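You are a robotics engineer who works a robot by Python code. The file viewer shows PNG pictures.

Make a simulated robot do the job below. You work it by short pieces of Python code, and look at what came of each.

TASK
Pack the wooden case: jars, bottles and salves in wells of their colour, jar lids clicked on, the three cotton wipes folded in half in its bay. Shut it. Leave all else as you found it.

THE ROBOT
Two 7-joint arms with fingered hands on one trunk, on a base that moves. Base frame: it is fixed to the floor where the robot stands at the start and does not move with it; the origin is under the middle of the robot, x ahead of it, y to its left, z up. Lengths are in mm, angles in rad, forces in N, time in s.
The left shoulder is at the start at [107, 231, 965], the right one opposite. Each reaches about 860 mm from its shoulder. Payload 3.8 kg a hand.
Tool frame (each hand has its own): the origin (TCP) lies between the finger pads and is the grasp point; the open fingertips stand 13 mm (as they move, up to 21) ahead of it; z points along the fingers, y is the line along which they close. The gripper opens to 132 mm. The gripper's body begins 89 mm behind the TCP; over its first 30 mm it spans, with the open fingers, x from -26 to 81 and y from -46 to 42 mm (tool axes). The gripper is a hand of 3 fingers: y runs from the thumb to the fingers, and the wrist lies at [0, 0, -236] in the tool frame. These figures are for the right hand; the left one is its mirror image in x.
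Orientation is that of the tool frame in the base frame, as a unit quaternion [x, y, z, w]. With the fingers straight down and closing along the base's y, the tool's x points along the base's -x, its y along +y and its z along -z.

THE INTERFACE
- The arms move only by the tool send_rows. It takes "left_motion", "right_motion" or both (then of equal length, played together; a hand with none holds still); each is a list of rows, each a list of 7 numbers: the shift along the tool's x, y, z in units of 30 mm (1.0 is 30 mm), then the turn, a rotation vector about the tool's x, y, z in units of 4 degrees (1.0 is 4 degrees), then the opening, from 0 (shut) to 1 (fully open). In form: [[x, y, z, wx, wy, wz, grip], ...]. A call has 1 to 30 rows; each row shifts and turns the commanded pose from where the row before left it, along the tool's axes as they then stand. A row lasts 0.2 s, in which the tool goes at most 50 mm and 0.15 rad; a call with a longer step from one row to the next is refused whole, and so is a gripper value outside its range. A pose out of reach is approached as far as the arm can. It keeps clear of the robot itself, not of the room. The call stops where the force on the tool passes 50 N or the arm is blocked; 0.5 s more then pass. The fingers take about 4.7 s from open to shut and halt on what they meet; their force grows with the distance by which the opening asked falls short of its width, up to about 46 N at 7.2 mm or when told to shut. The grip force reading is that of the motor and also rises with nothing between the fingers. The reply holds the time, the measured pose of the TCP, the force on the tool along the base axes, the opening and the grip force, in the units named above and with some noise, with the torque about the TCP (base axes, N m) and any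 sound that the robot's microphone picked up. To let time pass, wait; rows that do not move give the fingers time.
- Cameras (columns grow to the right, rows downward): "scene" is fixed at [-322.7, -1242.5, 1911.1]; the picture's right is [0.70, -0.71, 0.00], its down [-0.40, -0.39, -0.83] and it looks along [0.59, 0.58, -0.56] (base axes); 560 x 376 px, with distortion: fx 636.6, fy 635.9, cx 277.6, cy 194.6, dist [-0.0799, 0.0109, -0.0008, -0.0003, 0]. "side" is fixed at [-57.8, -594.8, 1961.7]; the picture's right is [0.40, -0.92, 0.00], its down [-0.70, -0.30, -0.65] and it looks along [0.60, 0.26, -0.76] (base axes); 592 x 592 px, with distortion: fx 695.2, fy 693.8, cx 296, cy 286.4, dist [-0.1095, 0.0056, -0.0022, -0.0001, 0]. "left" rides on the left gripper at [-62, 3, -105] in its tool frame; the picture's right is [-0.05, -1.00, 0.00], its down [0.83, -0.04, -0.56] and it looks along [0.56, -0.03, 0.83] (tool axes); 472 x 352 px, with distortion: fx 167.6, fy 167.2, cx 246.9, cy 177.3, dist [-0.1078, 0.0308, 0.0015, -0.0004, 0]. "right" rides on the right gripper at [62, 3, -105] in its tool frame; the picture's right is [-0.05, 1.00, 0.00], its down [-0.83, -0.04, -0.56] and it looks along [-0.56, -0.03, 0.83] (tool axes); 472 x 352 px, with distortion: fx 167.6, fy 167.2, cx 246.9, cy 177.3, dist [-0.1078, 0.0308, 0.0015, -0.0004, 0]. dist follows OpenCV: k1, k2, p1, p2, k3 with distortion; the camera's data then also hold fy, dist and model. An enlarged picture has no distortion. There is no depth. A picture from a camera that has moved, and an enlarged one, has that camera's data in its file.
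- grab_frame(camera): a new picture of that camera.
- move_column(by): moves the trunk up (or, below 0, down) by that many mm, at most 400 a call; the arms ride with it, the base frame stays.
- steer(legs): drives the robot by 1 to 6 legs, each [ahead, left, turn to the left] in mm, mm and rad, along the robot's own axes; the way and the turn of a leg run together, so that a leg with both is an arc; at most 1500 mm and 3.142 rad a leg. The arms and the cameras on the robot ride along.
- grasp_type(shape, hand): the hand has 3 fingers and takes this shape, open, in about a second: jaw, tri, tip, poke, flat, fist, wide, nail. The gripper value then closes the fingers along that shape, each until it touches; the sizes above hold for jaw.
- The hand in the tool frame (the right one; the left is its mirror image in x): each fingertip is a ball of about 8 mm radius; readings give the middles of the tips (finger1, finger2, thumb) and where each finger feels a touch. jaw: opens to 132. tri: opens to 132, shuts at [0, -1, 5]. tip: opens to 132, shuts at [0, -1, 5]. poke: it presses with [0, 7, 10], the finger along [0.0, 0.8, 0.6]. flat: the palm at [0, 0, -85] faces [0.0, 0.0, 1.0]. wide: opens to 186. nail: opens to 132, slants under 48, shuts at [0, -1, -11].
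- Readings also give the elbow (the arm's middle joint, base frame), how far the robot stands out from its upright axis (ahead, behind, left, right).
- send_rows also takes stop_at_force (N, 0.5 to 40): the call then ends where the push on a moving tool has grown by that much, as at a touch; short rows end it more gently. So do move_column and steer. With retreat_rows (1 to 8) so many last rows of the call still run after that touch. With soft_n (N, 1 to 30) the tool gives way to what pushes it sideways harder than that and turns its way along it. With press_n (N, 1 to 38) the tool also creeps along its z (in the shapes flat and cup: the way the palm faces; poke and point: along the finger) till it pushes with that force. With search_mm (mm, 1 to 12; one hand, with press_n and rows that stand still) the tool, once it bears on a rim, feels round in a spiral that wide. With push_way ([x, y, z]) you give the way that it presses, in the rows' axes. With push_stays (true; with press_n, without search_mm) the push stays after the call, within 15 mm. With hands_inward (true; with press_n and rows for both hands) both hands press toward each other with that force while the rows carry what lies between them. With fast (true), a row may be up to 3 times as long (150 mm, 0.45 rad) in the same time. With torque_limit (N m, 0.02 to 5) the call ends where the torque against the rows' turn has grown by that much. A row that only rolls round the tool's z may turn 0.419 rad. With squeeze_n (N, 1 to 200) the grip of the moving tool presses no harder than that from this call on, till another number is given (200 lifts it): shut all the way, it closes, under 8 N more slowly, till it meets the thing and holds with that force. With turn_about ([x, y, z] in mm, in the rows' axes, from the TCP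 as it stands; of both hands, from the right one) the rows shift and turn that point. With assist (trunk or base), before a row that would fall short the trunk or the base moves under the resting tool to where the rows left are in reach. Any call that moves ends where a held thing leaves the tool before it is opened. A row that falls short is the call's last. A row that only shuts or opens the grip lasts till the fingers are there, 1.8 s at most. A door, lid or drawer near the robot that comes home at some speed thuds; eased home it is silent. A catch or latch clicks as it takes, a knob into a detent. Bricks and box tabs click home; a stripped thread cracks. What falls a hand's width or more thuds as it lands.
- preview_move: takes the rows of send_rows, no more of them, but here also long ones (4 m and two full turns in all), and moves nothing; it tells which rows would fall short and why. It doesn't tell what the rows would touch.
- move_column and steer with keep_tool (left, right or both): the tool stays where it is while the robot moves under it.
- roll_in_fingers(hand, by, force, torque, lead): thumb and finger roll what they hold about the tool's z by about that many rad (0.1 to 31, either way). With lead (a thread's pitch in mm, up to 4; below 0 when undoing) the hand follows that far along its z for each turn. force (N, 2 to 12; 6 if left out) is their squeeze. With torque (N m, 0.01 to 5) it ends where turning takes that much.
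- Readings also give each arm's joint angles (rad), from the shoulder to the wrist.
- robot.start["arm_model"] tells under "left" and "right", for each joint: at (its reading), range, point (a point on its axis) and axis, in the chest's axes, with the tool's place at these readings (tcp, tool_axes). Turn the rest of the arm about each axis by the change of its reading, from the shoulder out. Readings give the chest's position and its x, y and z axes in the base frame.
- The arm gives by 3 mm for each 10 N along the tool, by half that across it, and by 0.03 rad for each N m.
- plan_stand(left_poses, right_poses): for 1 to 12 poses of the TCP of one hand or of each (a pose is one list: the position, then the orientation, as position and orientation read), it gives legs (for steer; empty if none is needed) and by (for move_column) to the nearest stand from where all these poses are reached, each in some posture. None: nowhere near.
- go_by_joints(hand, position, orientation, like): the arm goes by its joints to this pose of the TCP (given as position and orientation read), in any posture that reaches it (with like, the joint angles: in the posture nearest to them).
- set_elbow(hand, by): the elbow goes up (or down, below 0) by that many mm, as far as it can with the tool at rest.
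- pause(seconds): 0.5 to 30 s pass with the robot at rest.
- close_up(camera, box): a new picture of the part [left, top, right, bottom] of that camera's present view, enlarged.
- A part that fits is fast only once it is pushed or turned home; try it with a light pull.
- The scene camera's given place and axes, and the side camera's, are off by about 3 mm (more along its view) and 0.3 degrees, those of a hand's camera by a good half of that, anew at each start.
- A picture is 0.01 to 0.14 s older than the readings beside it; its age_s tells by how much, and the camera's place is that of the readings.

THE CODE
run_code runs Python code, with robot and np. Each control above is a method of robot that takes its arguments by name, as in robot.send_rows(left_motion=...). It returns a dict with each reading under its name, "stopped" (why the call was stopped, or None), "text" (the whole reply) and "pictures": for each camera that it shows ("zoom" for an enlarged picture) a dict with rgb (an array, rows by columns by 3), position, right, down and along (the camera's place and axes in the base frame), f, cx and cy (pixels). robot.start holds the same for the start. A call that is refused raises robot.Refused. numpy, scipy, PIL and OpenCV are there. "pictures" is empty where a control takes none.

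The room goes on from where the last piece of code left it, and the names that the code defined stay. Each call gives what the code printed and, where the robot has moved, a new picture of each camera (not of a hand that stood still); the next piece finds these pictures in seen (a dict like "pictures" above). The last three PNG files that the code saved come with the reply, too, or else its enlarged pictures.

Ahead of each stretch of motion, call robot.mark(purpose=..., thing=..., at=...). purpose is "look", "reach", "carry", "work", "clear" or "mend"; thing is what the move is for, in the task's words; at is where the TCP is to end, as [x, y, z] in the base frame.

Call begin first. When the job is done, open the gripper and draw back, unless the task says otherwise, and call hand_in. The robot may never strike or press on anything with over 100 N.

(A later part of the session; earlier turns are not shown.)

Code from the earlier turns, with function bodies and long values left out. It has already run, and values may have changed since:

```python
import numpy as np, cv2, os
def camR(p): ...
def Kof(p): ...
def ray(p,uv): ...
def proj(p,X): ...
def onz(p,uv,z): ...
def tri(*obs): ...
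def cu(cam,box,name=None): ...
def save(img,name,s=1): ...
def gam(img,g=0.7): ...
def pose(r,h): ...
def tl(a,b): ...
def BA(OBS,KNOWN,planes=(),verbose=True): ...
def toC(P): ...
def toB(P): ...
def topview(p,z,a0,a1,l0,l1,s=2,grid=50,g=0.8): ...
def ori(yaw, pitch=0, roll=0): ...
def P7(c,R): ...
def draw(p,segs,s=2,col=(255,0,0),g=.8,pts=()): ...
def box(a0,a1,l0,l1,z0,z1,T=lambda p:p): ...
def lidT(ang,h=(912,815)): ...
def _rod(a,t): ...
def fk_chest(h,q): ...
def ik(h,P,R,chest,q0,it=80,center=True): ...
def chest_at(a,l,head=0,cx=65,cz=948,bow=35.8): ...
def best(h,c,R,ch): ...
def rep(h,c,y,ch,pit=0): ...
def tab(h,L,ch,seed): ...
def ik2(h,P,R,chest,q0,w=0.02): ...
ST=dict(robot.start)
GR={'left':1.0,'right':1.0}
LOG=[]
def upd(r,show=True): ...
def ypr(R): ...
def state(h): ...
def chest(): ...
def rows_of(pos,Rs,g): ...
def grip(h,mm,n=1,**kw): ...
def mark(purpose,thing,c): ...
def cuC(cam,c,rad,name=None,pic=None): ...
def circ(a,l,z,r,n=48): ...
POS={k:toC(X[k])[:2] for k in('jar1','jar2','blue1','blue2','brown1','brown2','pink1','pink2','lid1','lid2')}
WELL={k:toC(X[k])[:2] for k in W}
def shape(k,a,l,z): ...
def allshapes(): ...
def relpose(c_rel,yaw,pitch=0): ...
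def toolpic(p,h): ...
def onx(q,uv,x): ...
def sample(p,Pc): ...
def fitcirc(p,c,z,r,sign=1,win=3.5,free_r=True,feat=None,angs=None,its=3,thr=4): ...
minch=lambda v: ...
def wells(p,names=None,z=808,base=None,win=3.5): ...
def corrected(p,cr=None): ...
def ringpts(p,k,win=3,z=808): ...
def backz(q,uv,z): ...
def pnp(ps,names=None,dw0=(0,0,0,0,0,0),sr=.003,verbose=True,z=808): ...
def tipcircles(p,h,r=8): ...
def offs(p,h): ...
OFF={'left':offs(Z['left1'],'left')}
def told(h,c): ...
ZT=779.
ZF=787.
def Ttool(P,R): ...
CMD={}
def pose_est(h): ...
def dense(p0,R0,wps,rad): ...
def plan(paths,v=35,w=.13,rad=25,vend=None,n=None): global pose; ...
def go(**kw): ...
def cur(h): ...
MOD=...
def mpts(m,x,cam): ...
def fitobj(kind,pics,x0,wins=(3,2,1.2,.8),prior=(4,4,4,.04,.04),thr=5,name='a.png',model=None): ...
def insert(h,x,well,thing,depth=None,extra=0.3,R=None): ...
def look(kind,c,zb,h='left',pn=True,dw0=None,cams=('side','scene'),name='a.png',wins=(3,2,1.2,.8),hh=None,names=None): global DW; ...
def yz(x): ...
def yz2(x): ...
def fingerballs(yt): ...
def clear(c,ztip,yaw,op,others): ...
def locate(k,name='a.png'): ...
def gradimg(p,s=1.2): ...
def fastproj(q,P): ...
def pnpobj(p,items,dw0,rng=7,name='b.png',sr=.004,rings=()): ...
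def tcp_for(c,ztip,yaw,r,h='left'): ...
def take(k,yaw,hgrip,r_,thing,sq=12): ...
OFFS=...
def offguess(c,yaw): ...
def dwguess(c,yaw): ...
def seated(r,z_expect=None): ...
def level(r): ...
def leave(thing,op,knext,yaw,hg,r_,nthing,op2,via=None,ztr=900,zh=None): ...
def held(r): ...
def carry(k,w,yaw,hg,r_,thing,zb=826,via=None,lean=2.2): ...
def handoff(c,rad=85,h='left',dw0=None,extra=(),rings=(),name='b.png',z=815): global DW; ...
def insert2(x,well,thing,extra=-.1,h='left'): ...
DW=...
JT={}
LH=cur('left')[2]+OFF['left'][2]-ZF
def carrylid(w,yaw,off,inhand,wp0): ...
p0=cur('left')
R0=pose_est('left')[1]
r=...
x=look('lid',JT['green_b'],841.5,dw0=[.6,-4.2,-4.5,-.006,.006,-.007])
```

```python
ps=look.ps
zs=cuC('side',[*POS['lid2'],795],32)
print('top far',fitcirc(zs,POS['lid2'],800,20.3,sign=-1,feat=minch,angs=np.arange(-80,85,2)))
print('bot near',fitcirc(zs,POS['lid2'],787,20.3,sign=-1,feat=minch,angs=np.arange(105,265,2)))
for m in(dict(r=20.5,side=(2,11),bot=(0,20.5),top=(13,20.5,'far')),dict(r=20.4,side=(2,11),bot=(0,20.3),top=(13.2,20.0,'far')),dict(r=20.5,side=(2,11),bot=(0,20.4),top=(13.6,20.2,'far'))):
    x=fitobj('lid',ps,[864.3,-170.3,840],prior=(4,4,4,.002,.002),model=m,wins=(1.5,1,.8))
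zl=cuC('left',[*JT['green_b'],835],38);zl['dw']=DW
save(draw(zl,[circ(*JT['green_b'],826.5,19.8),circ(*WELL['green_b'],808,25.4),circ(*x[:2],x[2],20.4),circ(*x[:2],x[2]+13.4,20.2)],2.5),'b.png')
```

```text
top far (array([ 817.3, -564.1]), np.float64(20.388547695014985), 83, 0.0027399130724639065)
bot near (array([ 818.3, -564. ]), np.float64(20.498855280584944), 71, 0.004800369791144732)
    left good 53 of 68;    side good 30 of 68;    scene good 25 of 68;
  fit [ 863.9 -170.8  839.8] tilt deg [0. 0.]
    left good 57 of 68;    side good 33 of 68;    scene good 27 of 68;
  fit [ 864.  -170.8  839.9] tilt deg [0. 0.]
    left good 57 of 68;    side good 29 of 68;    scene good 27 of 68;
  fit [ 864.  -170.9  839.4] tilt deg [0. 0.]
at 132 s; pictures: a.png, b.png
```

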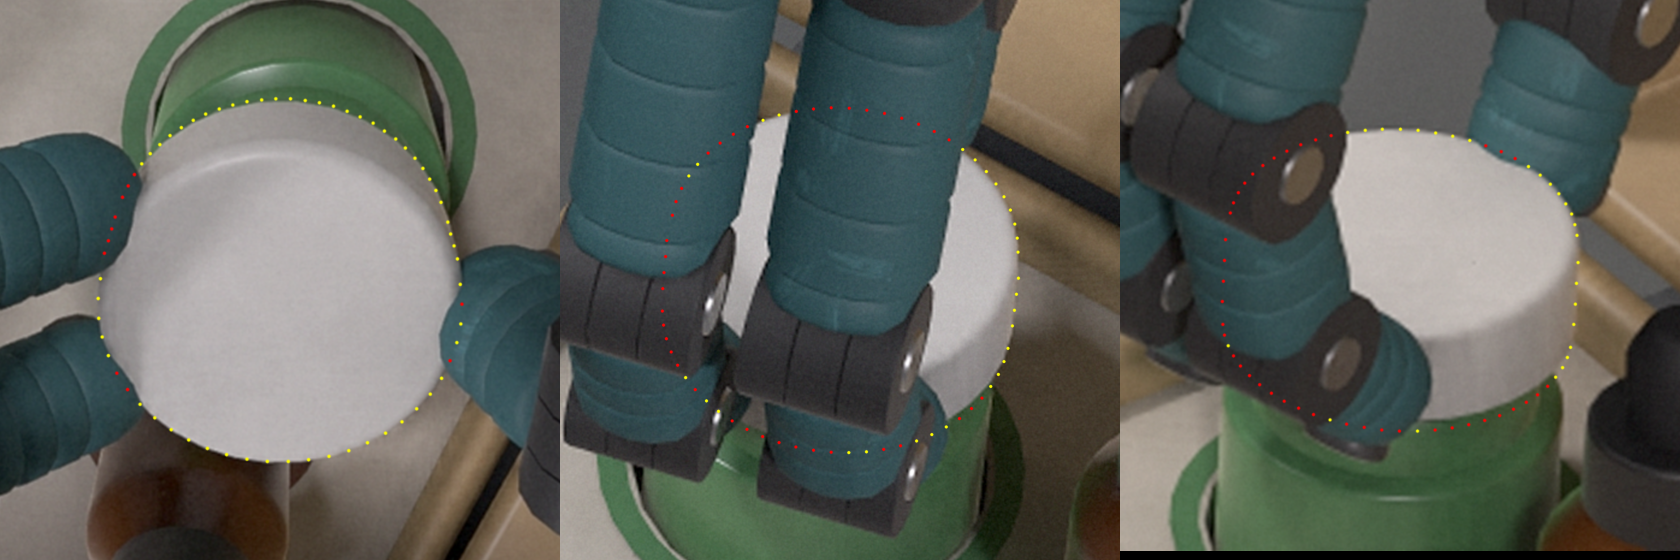

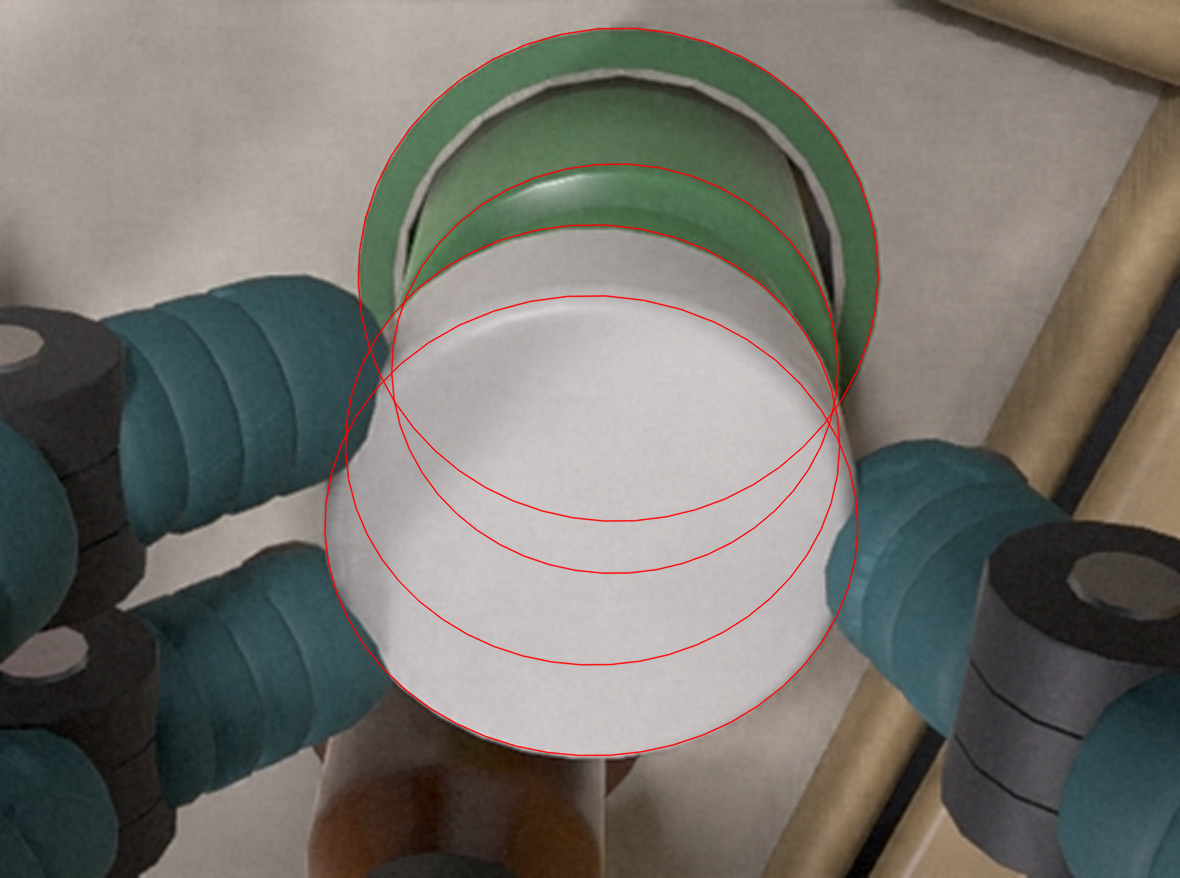

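```python
MOD['lid']=dict(r=20.45,side=(2,10),bot=(0,20.4),top=(11.7,20.3,'far'))
p0=cur('left');d=np.array([1.1,1.4]);zb0=840.5
mark('work','jar lid',p0+np.r_[d,-14.5])
r=go(left=[(p0+np.r_[d,-3],None),(p0+np.r_[d,-15],None)],v=[2,2],rad=0,stop_at_force=4)
print('lid bottom now',zb0+cur('left')[2]-p0[2])
def press(f,n=5,**kw):
    r=robot.send_rows(left_motion=[[0,0,0,0,0,0,GR['left']]]*n,press_n=f,**kw);CMD.pop('left',None);upd(r,'left')
    print('   lid bottom',zb0+cur('left')[2]-p0[2],'mean',r.get('left_mean force'),ST['left_fingertips']);return r
```

```text
t 134.2 stopped: stopped in row 10 (left hand): the force on the tool changed by as much as was asked; the commanded pose now lies on the row's line, as far along as the tool got
   | left joints allow a turn about the tool's z of: [3.665, -2.443]
   | stopped in row 10 (left hand): the force on the tool changed by as much as was asked; the commanded pose now lies on the row's line, as far along as the tool got
  left [ 865.5 -163.1  849.1] ypr [105.3  -0.1  -0.1] F [ 0.5 -0.3  1.5] w 33.8 gf 17.6 marg 0.60 q [2.21, 1.13, -1.79, 1.1, -1.19, 1.41, 0.62] el [ 579.3  -84.8 1123.2]
     left_touch [[-9.0, 17.2, 5.0], [9.7, 16.8, 4.8], [0.2, -20.5, 4.2]]
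lid bottom now 829.2631803567642
at 134 s; pictures: scene, left, side
```

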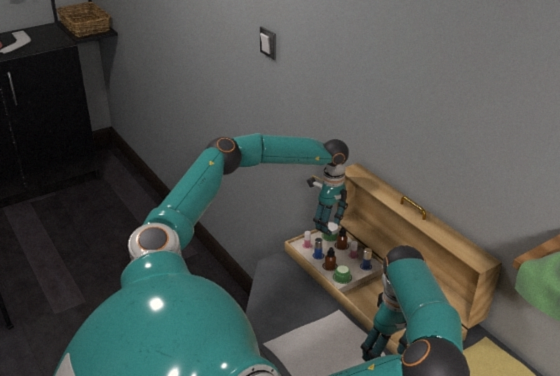

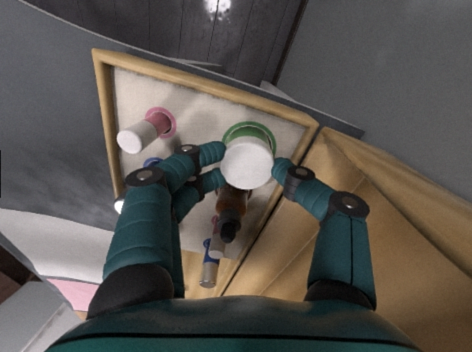

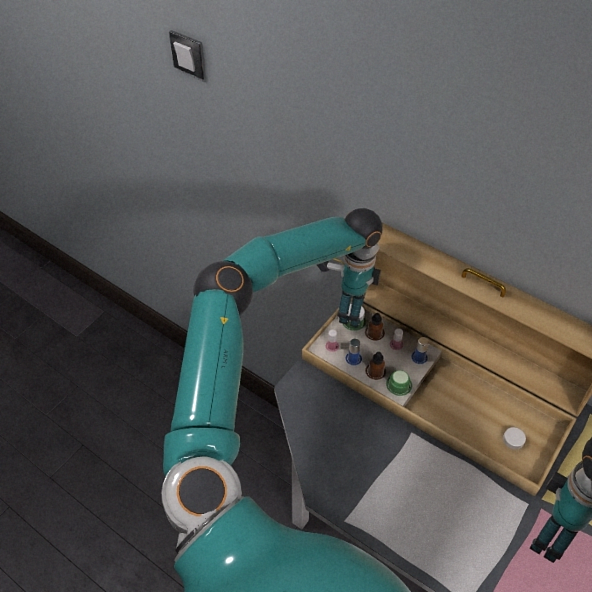

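```python
r=press(20,6,squeeze_n=24)
print([ (k,v) for k,v in r.items() if 'sound' in k or 'hear' in k])
```

```text
t 135.7 stopped: None
   | left joints allow a turn about the tool's z of: [3.665, -2.443]
  left [ 866.3 -163.7  844.1] ypr [105.4   0.3  -0.3] F [-0.2  1.6 17.3] w 34.9 gf 24.1 marg 0.62 q [2.2, 1.13, -1.79, 1.1, -1.19, 1.39, 0.63] el [ 580.4  -84.3 1119.8]
     left_touch [[-8.6, 17.7, 3.7], [8.4, 16.6, 4.5], [-0.2, -20.7, 2.1]]
   lid bottom 824.2631803567642 mean [0.05, 0.97, 13.22] [[-12.1, 22.1, 3.3], [12.6, 21.8, 4.3], [0.8, -25.8, 3.6]]
[]
at 136 s; pictures: scene, left, side
```

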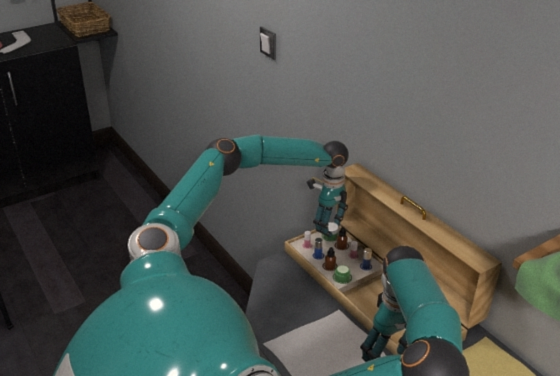

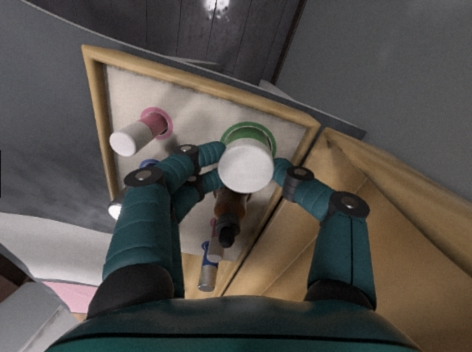

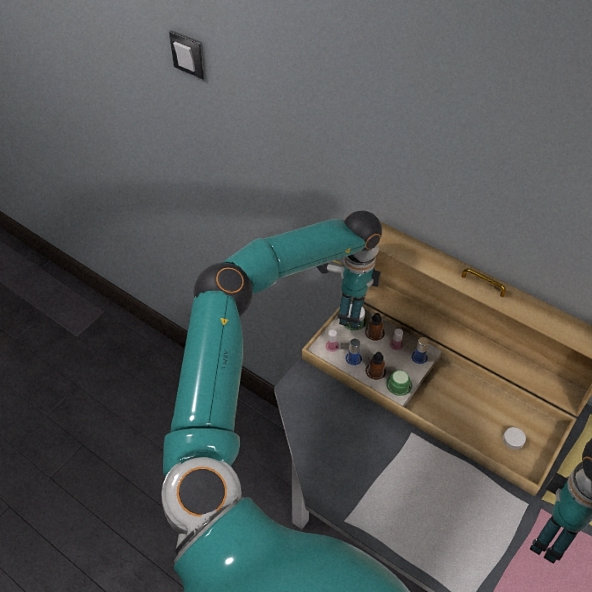

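```python
print([l for l in r['text'].split('\n') if not l.startswith('right')])
def lidlook(w,zb,name='a.png'):
    x=look('lid',JT[w],zb,wins=(2,1.2,.8),name=name)
    ps=look.ps;sg=[circ(*JT[w],z_,20.4) for z_ in(826,)]
    save(np.hstack([cv2.resize(draw(p,[],2,g=.8),(int(700*p['rgb'].shape[1]/p['rgb'].shape[0]),700)) for p in (ps[0],ps[2])]),'b.png');return x
x=lidlook('green_b',827.5)
```

```text
['time_s: 135.7', 'left_position: [809.7, -348.7, 844.1]', 'left_orientation: [0.724, -0.69, 0.004, 0.001]', 'left_wrist_force: [0.2, 1.6, 17.3]', 'left_mean force: [0.05, 0.97, 13.22]', 'left_torque: [-0.02, 0.05, 0.0]', 'left_width: 34.9', 'left_grip_force: 24.1', 'left_shape: jaw', 'left_fingertips: [[-12.1, 22.1, 3.3], [12.6, 21.8, 4.3], [0.8, -25.8, 3.6]]', 'left_touch: [[-8.6, 17.7, 3.7], [8.4, 16.6, 4.5], [-0.2, -20.7, 2.1]]', 'left_joint angles: [2.196, 1.129, -1.791, 1.101, -1.19, 1.389, 0.627]', 'left_elbow: [548.0, -208.9, 1119.8]', "left joints allow a turn about the tool's z of: [3.665, -2.443]", 'trunk travel left (down, up): [-342.0, 139.0]', 'robot x, y, heading: [112.2, -528.8, -0.203]', 'stands out: [710.0, 280.0, 480.0, 510.0]', 'chest position: [157.1, -538.6, 1041.5]', 'chest axes: [[0.8511, -0.1767, -0.4943], [0.2035, 0.9791, 0.0005], [0.4839, -0.101, 0.8693]]']
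pnp [('green_b', 30), ('brown_b', 15), ('pink_b', 20), ('blue_b', 25), ('pink_f', 41), ('blue_f', 19)] dw [ 0.1 -3.7 -4.9] [-0.41, 0.32, -0.33] med 0.06
  off [-0.8 -4.5 -4.6]
    left good 57 of 68;    side good 34 of 68;    scene good 47 of 68;
  fit [ 865.1 -169.7  829.6] tilt deg [-1.8 -0. ]
at 136 s; pictures: a.png, b.png
```

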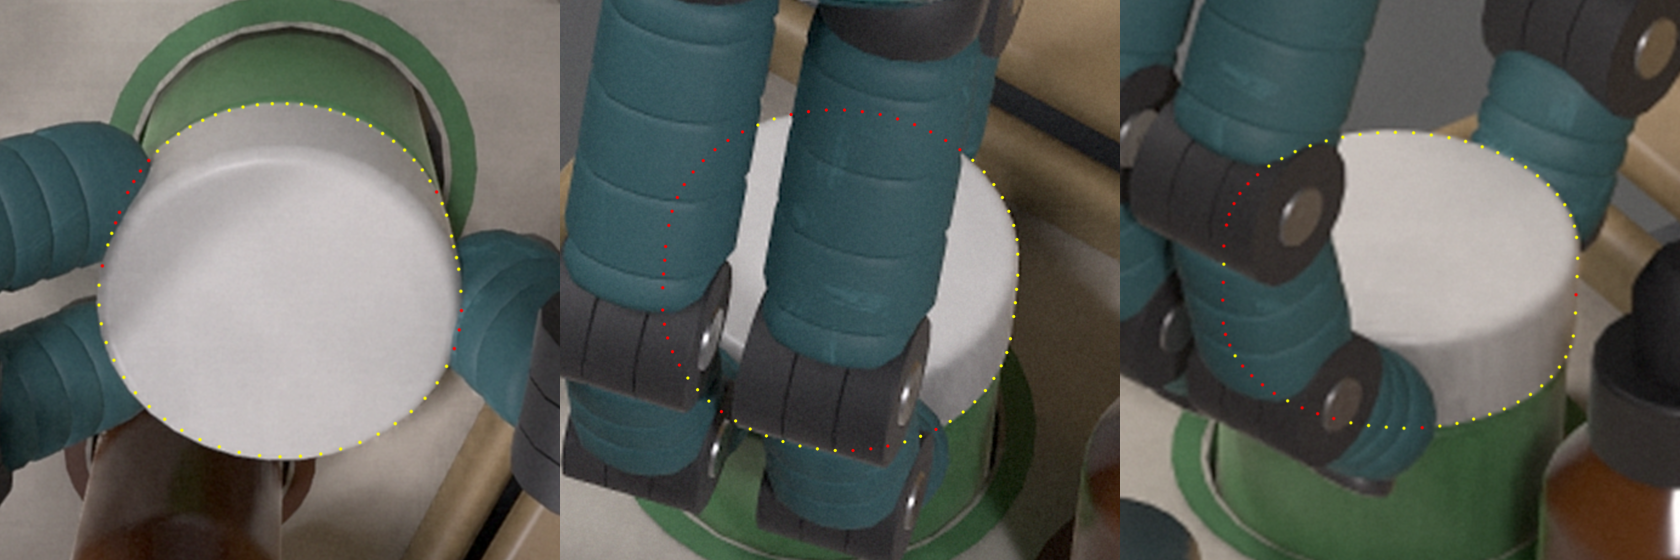

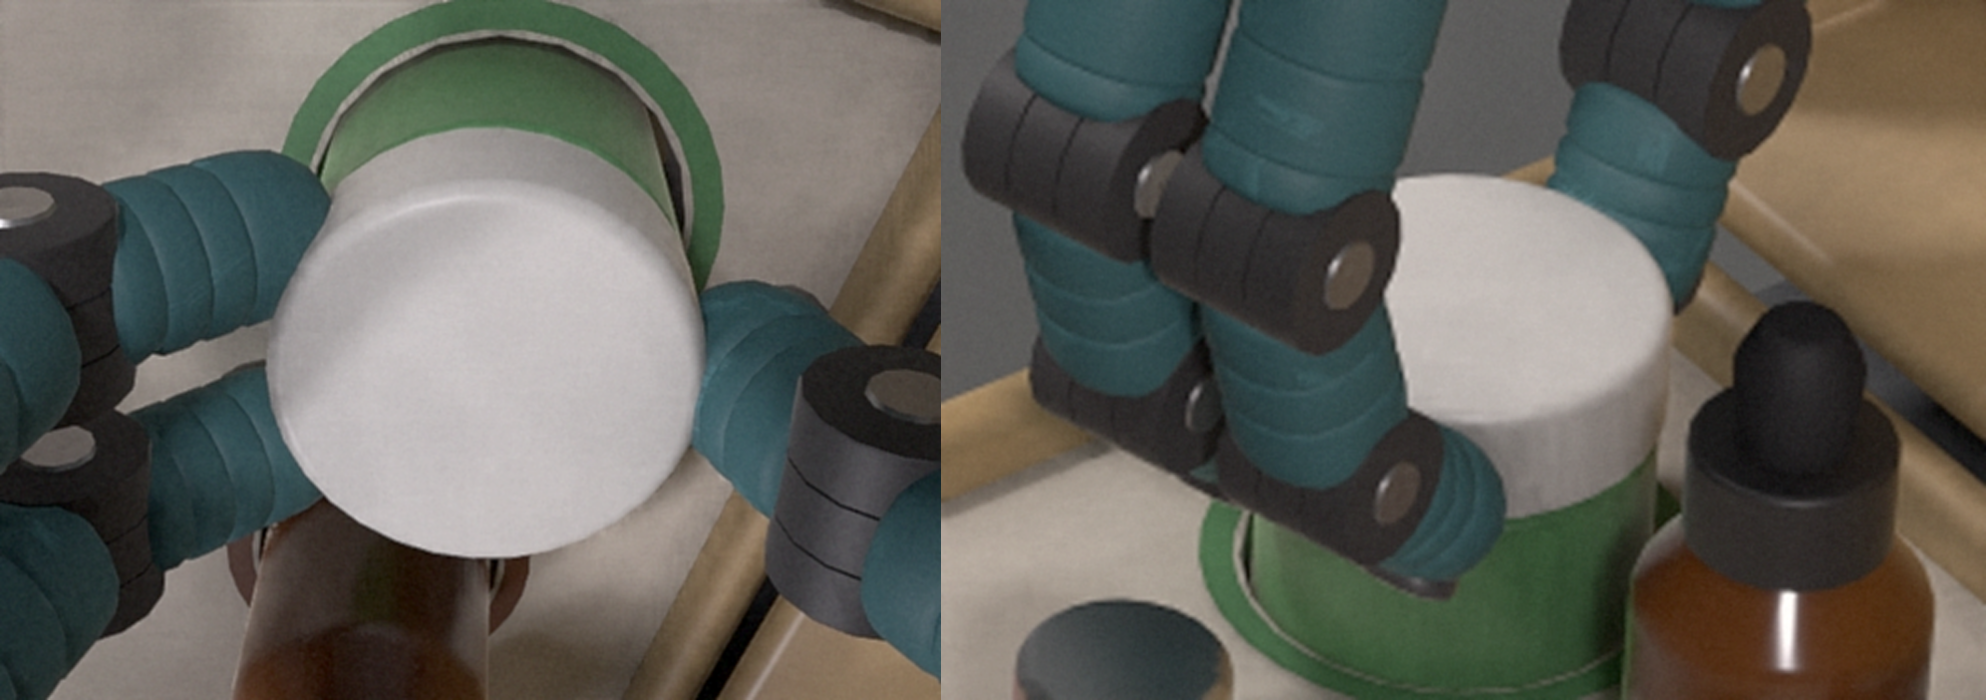

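```python
def toppress(w,yaw,ztop,f=26):
    global p0,zb0
    pc=cur('left');t=told('left',np.r_[JT[w],ztop+13.5+3.5]-toC(ori(yaw).apply([0,2.5,0])));mark('work','jar lid',t-[0,0,7])
    r=grip('left',44)
    r=go(left=[([pc[0],pc[1],t[2]+.5],ori(yaw)),(t+[0,0,.5],None)],v=[9,3],rad=0,show=False)
    r=grip('left',0,2,squeeze_n=12);print(ST['left_fingertips'])
    r=go(left=[(t-[0,0,7],None)],v=2,stop_at_force=3)
    p0=cur('left');zb0=ztop-11.7
    return press(f,8)
r=toppress('green_b',105,841.3)
```

```text
t 137.8 stopped: None
   | left joints allow a turn about the tool's z of: [3.665, -2.443]
  left [ 867.2 -163.4  845.1] ypr [105.4   0.3  -0.3] F [ 0.1 -0.2 -0.2] w 43.2 gf 0.0 marg 0.61 q [2.2, 1.13, -1.79, 1.1, -1.19, 1.39, 0.63] el [ 580.2  -83.4 1121. ]
t 140.4 stopped: None
   | left joints allow a turn about the tool's z of: [3.665, -2.443]
  left [ 867.2 -164.1  852.2] ypr [104.9  -0.5   0.3] F [ 0.3 -0.5 -0.2] w 34.5 gf 9.0 marg 0.58 q [2.21, 1.12, -1.78, 1.08, -1.19, 1.43, 0.61] el [ 582.2  -88.  1122.9]
     left_touch [[-8.8, 20.3, 5.3], [8.5, 17.7, 4.9], [0.0, -18.6, 4.6]]
[[-11.4, 24.7, 4.6], [12.4, 24.7, 5.3], [0.3, -26.3, 4.0]]
t 141.6 stopped: None
   | left joints allow a turn about the tool's z of: [3.665, -2.443]
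  left [ 868.9 -163.9  855.5] ypr [104.9  -0.5   0.3] F [-0.2 -0.3 -0.2] w 34.3 gf 12.2 marg 0.57 q [2.21, 1.11, -1.78, 1.07, -1.19, 1.44, 0.61] el [ 582.7  -90.1 1124. ]
     left_touch [[-8.9, 19.2, 5.4], [10.0, 18.3, 5.0], [0.1, -18.2, 3.8]]
t 143.7 stopped: None
   | left joints allow a turn about the tool's z of: [3.665, -2.443]
  left [ 870.1 -166.4  829.1] ypr [104.9  -0.    0.2] F [ 0.7 -2.2 11.4] w 34.9 gf 12.0 marg 0.63 q [2.16, 1.1, -1.78, 1.08, -1.2, 1.38, 0.61] el [ 585.6  -89.3 1111.1]
     left_touch [[-10.0, 20.9, 3.8], [8.2, 17.7, 4.2], [-1.6, -19.3, 4.3]]
   lid bottom 802.9237492862551 mean [-0.01, -0.19, 9.96] [[-12.3, 24.9, 3.4], [11.4, 20.5, 4.4], [0.7, -24.9, 4.0]]
at 144 s; pictures: scene, left, side
```

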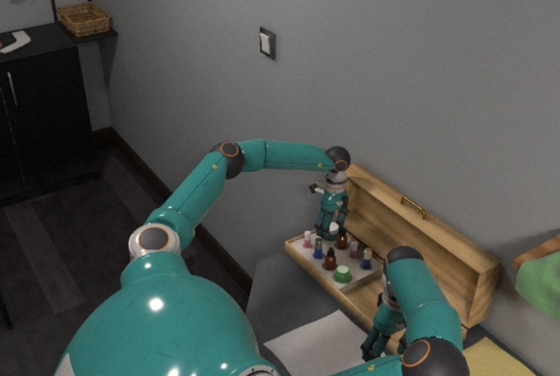

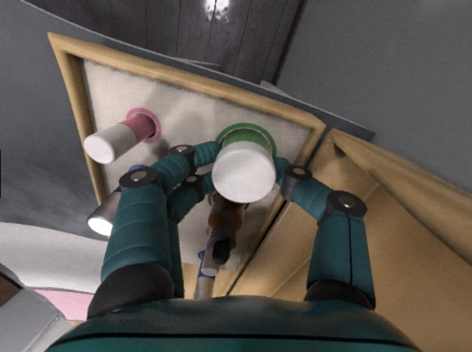

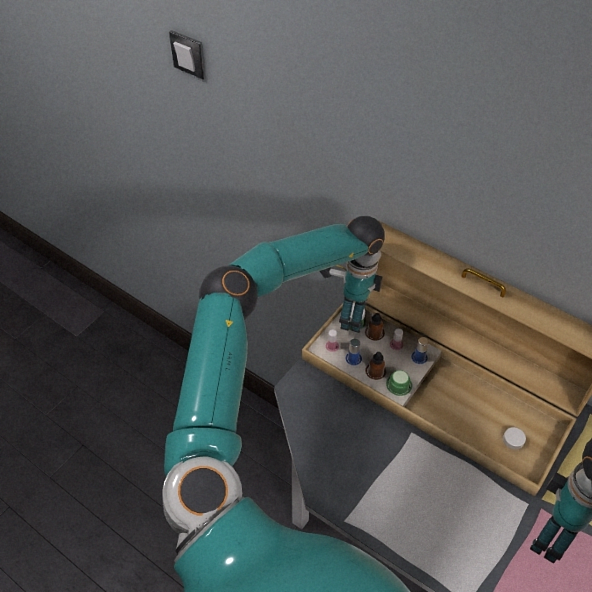

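```python
for rr in LOG[-6:]:
    print(rr['time_s'],toC(rr['left_position']),rr['left_width'],rr['stopped'],[l for l in rr['text'].split('\n') if not l.startswith(('right','left_','time','trunk','robot','stands','chest','left joints'))])
x=lidlook('green_b',829)
z_=cuC('scene',[825,-248,808],125);o=wells(z_,['green_f','brown_f','blue_b','blue_f']);save(gam(z_['rgb']),'c.png',2.3)
```

```text
135.7 [ 866.3 -163.7  844.1] 34.9 None []
137.8 [ 867.2 -163.4  845.1] 43.2 None []
139.1 [ 867.1 -164.4  852.3] 44.0 None []
140.4 [ 867.2 -164.1  852.2] 34.5 None []
141.6 [ 868.9 -163.9  855.5] 34.3 None []
143.7 [ 870.1 -166.4  829.1] 34.9 None []
pnp [('green_b', 26), ('brown_b', 16), ('pink_b', 17), ('blue_b', 20), ('pink_f', 39), ('blue_f', 16), ('brown_f', 12)] dw [ 0.3 -3.6 -5.2] [-0.49, 0.38, -0.34] med 0.06
  off [-0.8 -4.6 -4.8]
    left good 67 of 68;    side good 26 of 68;    scene good 39 of 68;
  fit [ 866.2 -169.2  829.8] tilt deg [-1.1  0.3]
  green_f  [ 785.4 -326.8] d [0.1 0. ] r 25.35 n 64 e 0.09
  brown_f  [ 785.5 -272.7] d [0.1 0. ] r 20.34 n 58 e 0.10
  blue_b   [ 865.5 -326.8] d [0.1 0. ] r 16.24 n 69 e 0.09
  blue_f   [ 785.5 -220.6] d [0.1 0. ] r 16.26 n 69 e 0.10
at 144 s; pictures: a.png, b.png, c.png
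```

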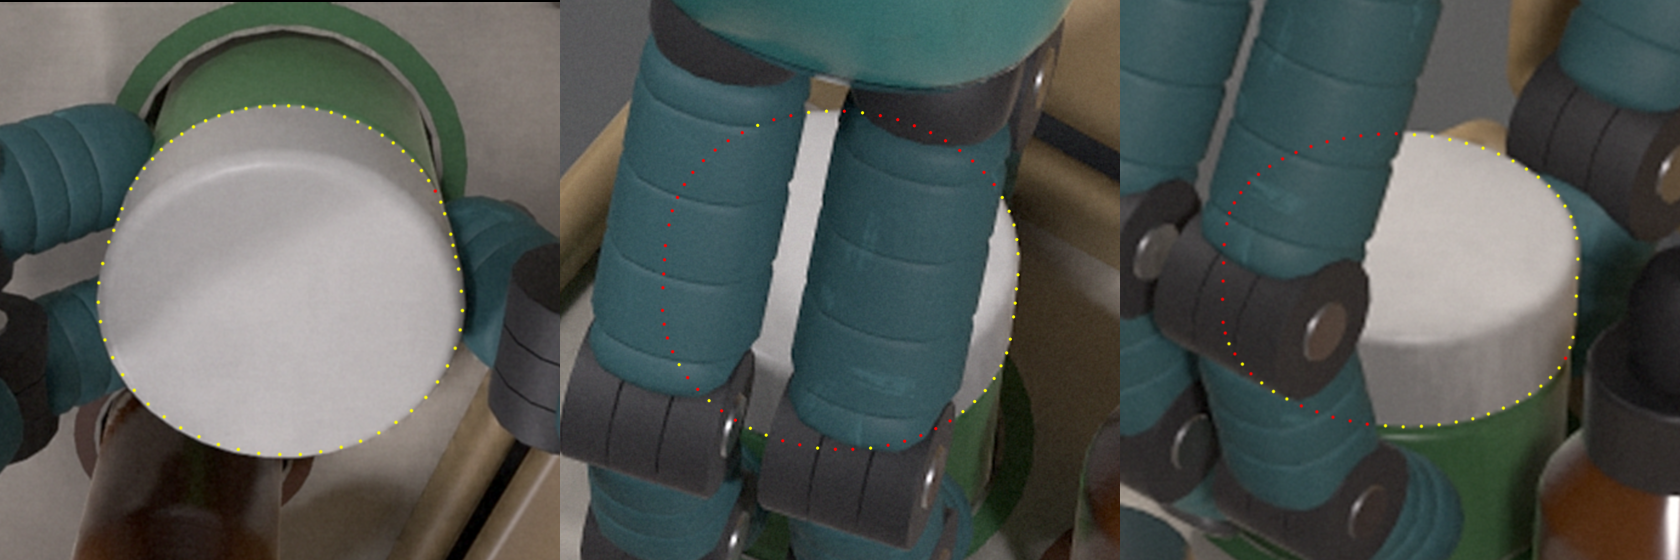

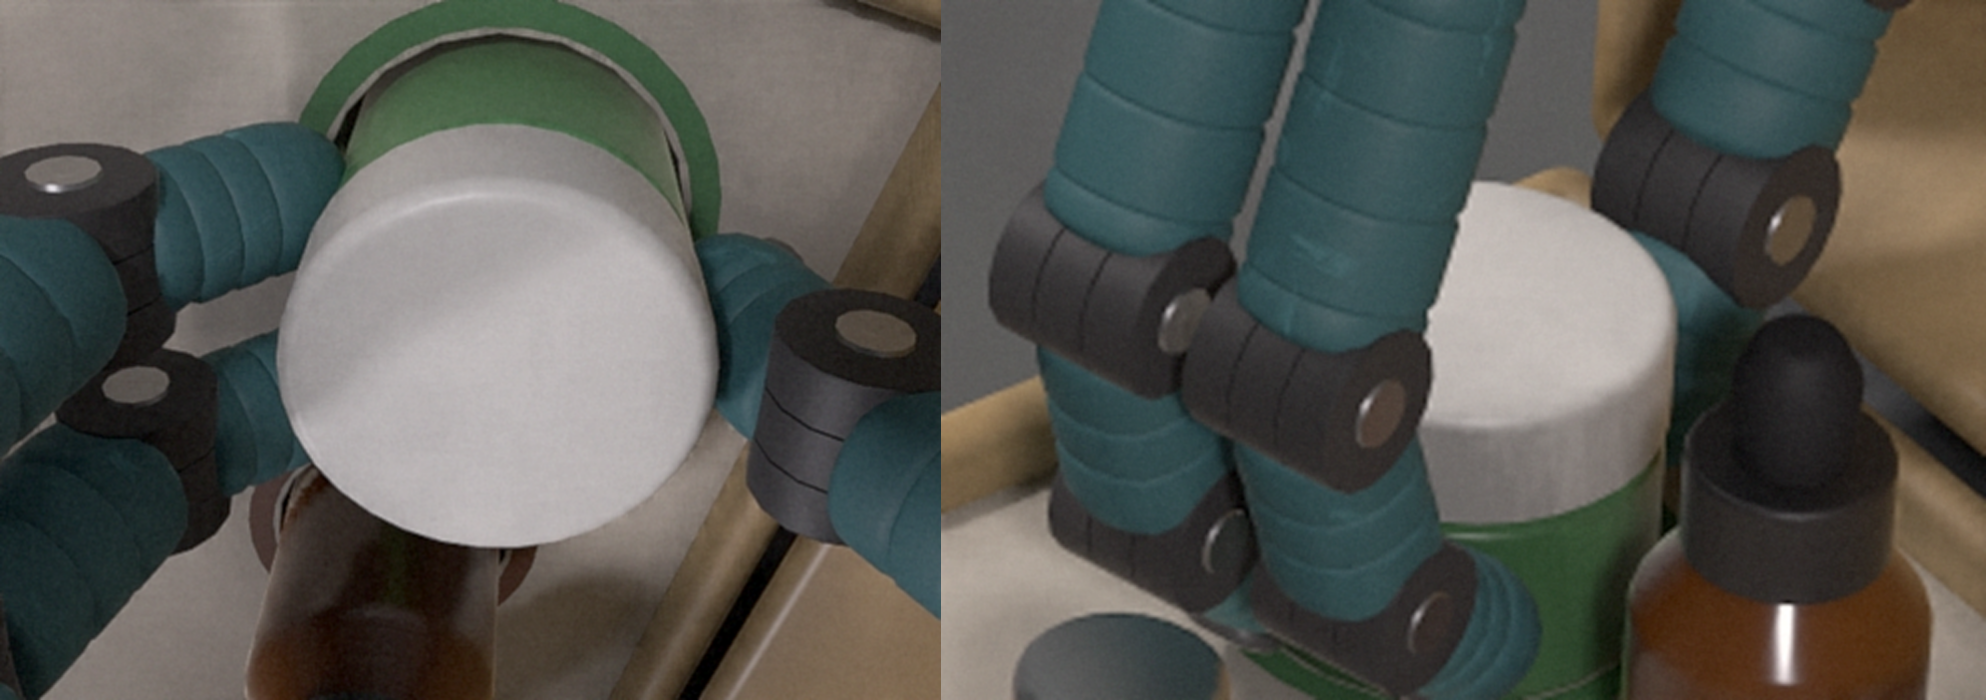

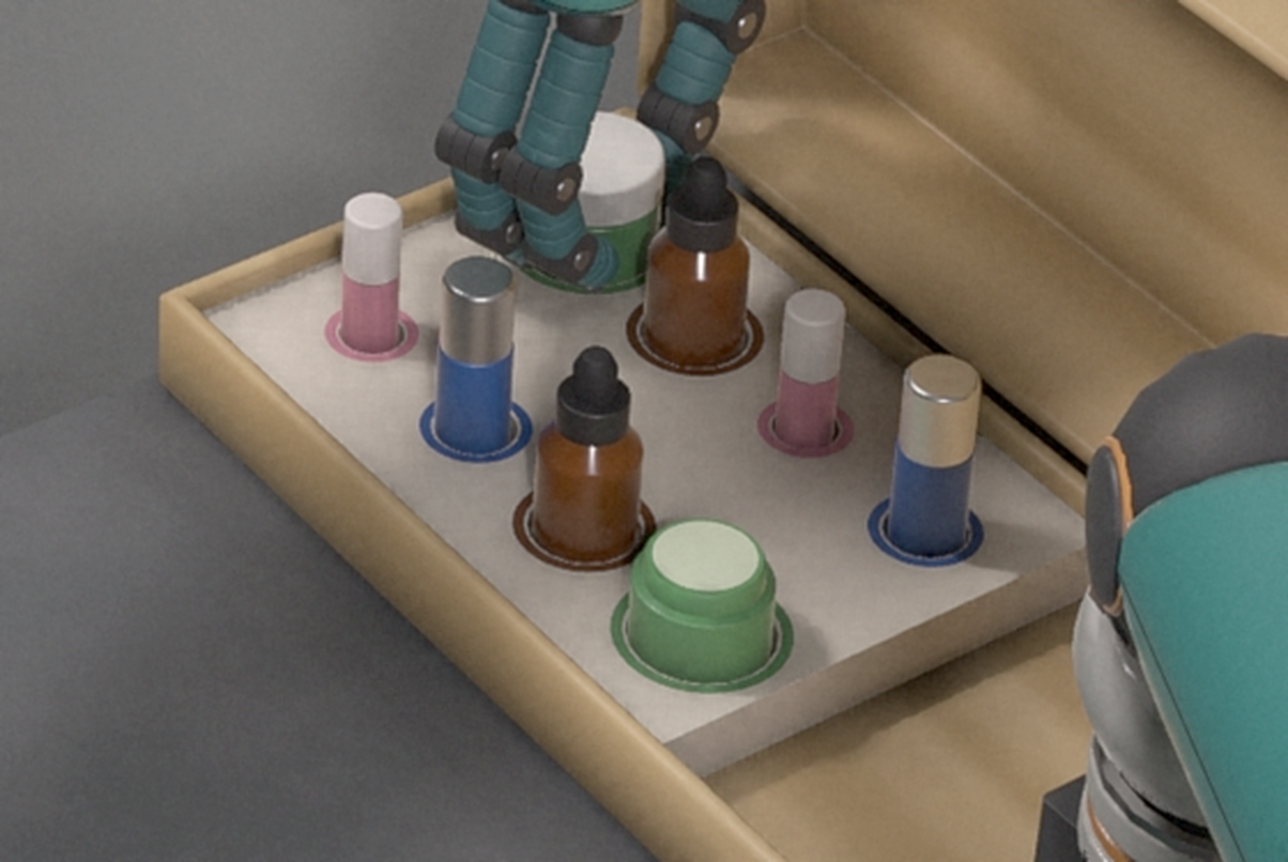

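```python
JT['green_b']=np.array([866.1,-169.2])
def presstarget(w,yaw,ztop): return told('left',np.r_[JT[w],ztop+13.5+3.5]-toC(ori(yaw).apply([0,2.5,0])))
t=presstarget('green_b',105,841.5);print(t);mark('mend','jar lid',t)
r=grip('left',45)
pc=cur('left')
r=go(left=[([pc[0],pc[1]+.5,t[2]+4],ori(105))],v=10)
```

```text
[ 869.3 -163.9  863.3]
t 145.6 stopped: None
   | left joints allow a turn about the tool's z of: [3.665, -2.443]
  left [ 870.5 -166.1  829.6] ypr [104.9  -0.    0.2] F [ 0.3 -0.2  0.3] w 44.5 gf 0.0 marg 0.62 q [2.17, 1.1, -1.78, 1.08, -1.2, 1.38, 0.62] el [ 585.7  -89.3 1112.1]
t 147.2 stopped: None
   | left joints allow a turn about the tool's z of: [3.665, -2.443]
  left [ 868.2 -163.5  859.6] ypr [104.9  -0.1   0.1] F [ 0.3 -0.2 -0.2] w 45.2 gf 0.0 marg 0.57 q [2.21, 1.12, -1.76, 1.08, -1.2, 1.44, 0.61] el [ 581.1  -87.2 1124.1]
at 147 s; pictures: scene, left, side
```

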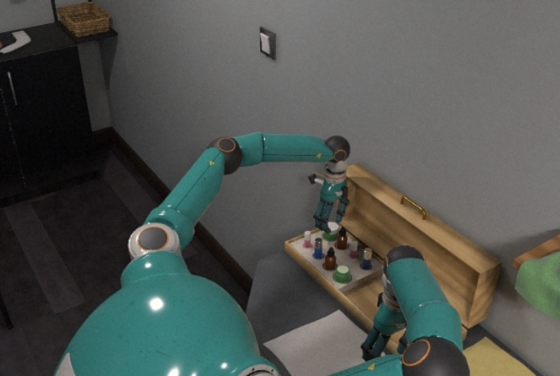

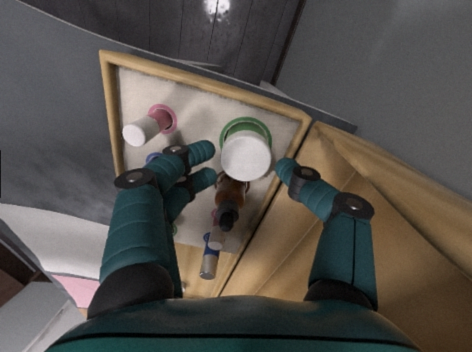

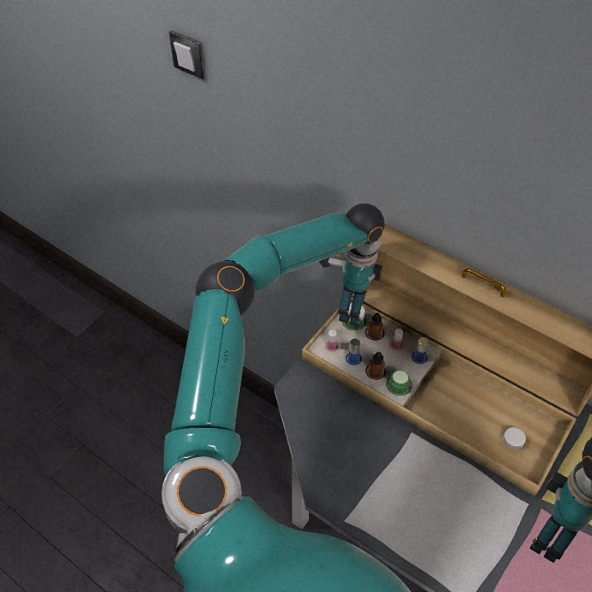

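```python
CMD.pop('left',None);mark('work','jar lid',t-[0,0,7])
r=go(left=[(t+[-.3,0,1.5],ori(105))],v=4,show=False)
if cur('left')[2]>t[2]:
    r=grip('left',0,2,squeeze_n=12);print(ST['left_fingertips'])
    if ST['left_width']<4:
        r=go(left=[(t-[0,0,8],None)],v=2,stop_at_force=3)
        if r['stopped']:
            p0=cur('left');zb0=829.8
            r=press(26,8)
            print([l for l in r['text'].split('\n') if not l.startswith(('right','left_'))])
```

```text
t 150.1 stopped: None
   | left joints allow a turn about the tool's z of: [3.665, -2.443]
  left [ 869.  -164.2  864.8] ypr [104.9  -0.1   0.1] F [ 0.1 -0.2 -0.2] w 0.0 gf 2.5 marg 0.55 q [2.22, 1.12, -1.76, 1.07, -1.2, 1.45, 0.61] el [ 581.3  -88.1 1125.8]
[[-11.9, 3.3, 4.5], [11.7, 3.6, 3.9], [0.3, -4.2, 3.2]]
t 151.6 stopped: stopped in row 5 (left hand): the force on the tool changed by as much as was asked; the commanded pose now lies on the row's line, as far along as the tool got
   | left joints allow a turn about the tool's z of: [3.665, -2.443]
   | stopped in row 5 (left hand): the force on the tool changed by as much as was asked; the commanded pose now lies on the row's line, as far along as the tool got
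  left [ 869.2 -164.1  862.6] ypr [104.9  -0.1   0.1] F [ 0.1 -0.6  0. ] w 0.0 gf 12.3 marg 0.56 q [2.21, 1.12, -1.76, 1.07, -1.2, 1.45, 0.61] el [ 581.3  -88.2 1124.9]
t 153.3 stopped: None
   | left joints allow a turn about the tool's z of: [3.665, -2.443]
   | heard: snap
  left [ 870.4 -164.2  859.6] ypr [105.1   0.6   0.1] F [-0.   2.  25.1] w 0.0 gf 12.1 marg 0.57 q [2.2, 1.12, -1.75, 1.06, -1.21, 1.44, 0.61] el [ 582.4  -88.1 1121.9]
     left_touch [[-11.1, -0.1, 8.3], None, [-1.7, -2.6, 7.5]]
   lid bottom 826.8000000000001 mean [0.24, 1.66, 19.32] [[-12.5, 1.9, 3.0], [11.4, 3.3, 2.9], [0.0, -3.1, 1.3]]
['time_s: 153.3', "left joints allow a turn about the tool's z of: [3.665, -2.443]", 'trunk travel left (down, up): [-342.0, 139.0]', 'robot x, y, heading: [112.2, -528.8, -0.203]', 'stands out: [700.0, 280.0, 470.0, 510.0]', 'chest position: [156.2, -538.7, 1041.4]', 'chest axes: [[0.8515, -0.1767, -0.4938], [0.2035, 0.9791, 0.0007], [0.4833, -0.1011, 0.8696]]', 'heard: snap']
at 153 s; pictures: scene, left, side
```

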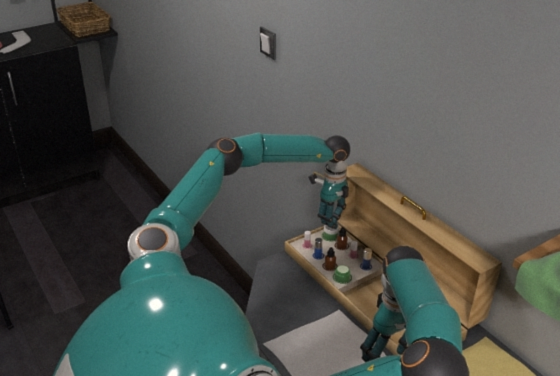

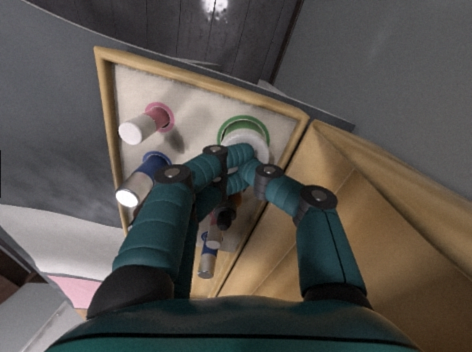

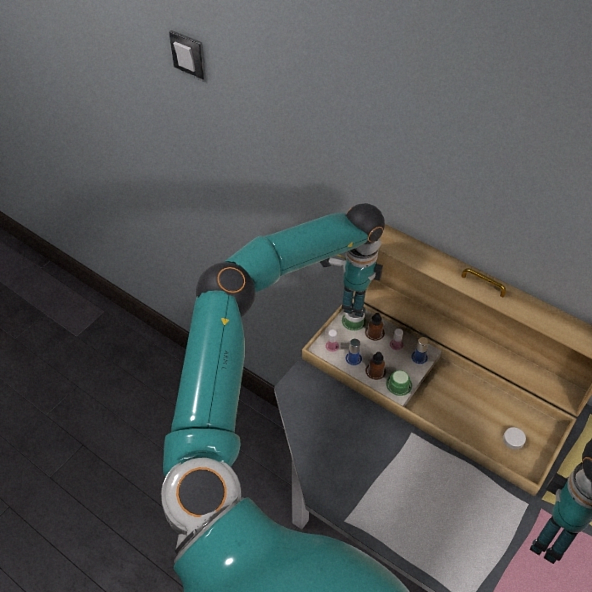

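```python
def unpress(h,up=4):
    """take the press out of the arm and rise a little"""
    F=abs(ST[h+'_wrist_force'][2]);p=cur(h);CMD.pop(h,None)
    r=go(**{h:[(p+[-.6,0,.62*F+up],None)]},v=9,show=h);CMD.pop(h,None);return r
mark('work','jar lid',cur('left')+[0,0,5])
r=unpress('left',5.5)
x=lidlook('green_b',827)
```

```text
t 154.4 stopped: None
   | left joints allow a turn about the tool's z of: [3.665, -2.443]
  left [ 869.  -163.3  865.5] ypr [105.   -0.3  -0.1] F [ 0.2 -0.6  0.2] w 0.0 gf 12.1 marg 0.54 q [2.21, 1.12, -1.75, 1.06, -1.2, 1.46, 0.61] el [ 581.1  -88.3 1125. ]
pnp [('green_b', 34), ('brown_b', 13), ('blue_b', 25), ('pink_f', 42), ('blue_f', 33)] dw [ 0.6 -3.2 -5.2] [-0.44, 0.33, -0.35] med 0.06
  off [-0.4 -4.1 -4.9]
    left good 45 of 68;    side good 51 of 68;    scene good 53 of 68;
  fit [ 866.6 -168.8  828.3] tilt deg [ 0.3 -0. ]
at 154 s; pictures: scene, left, side, a.png, b.png
```

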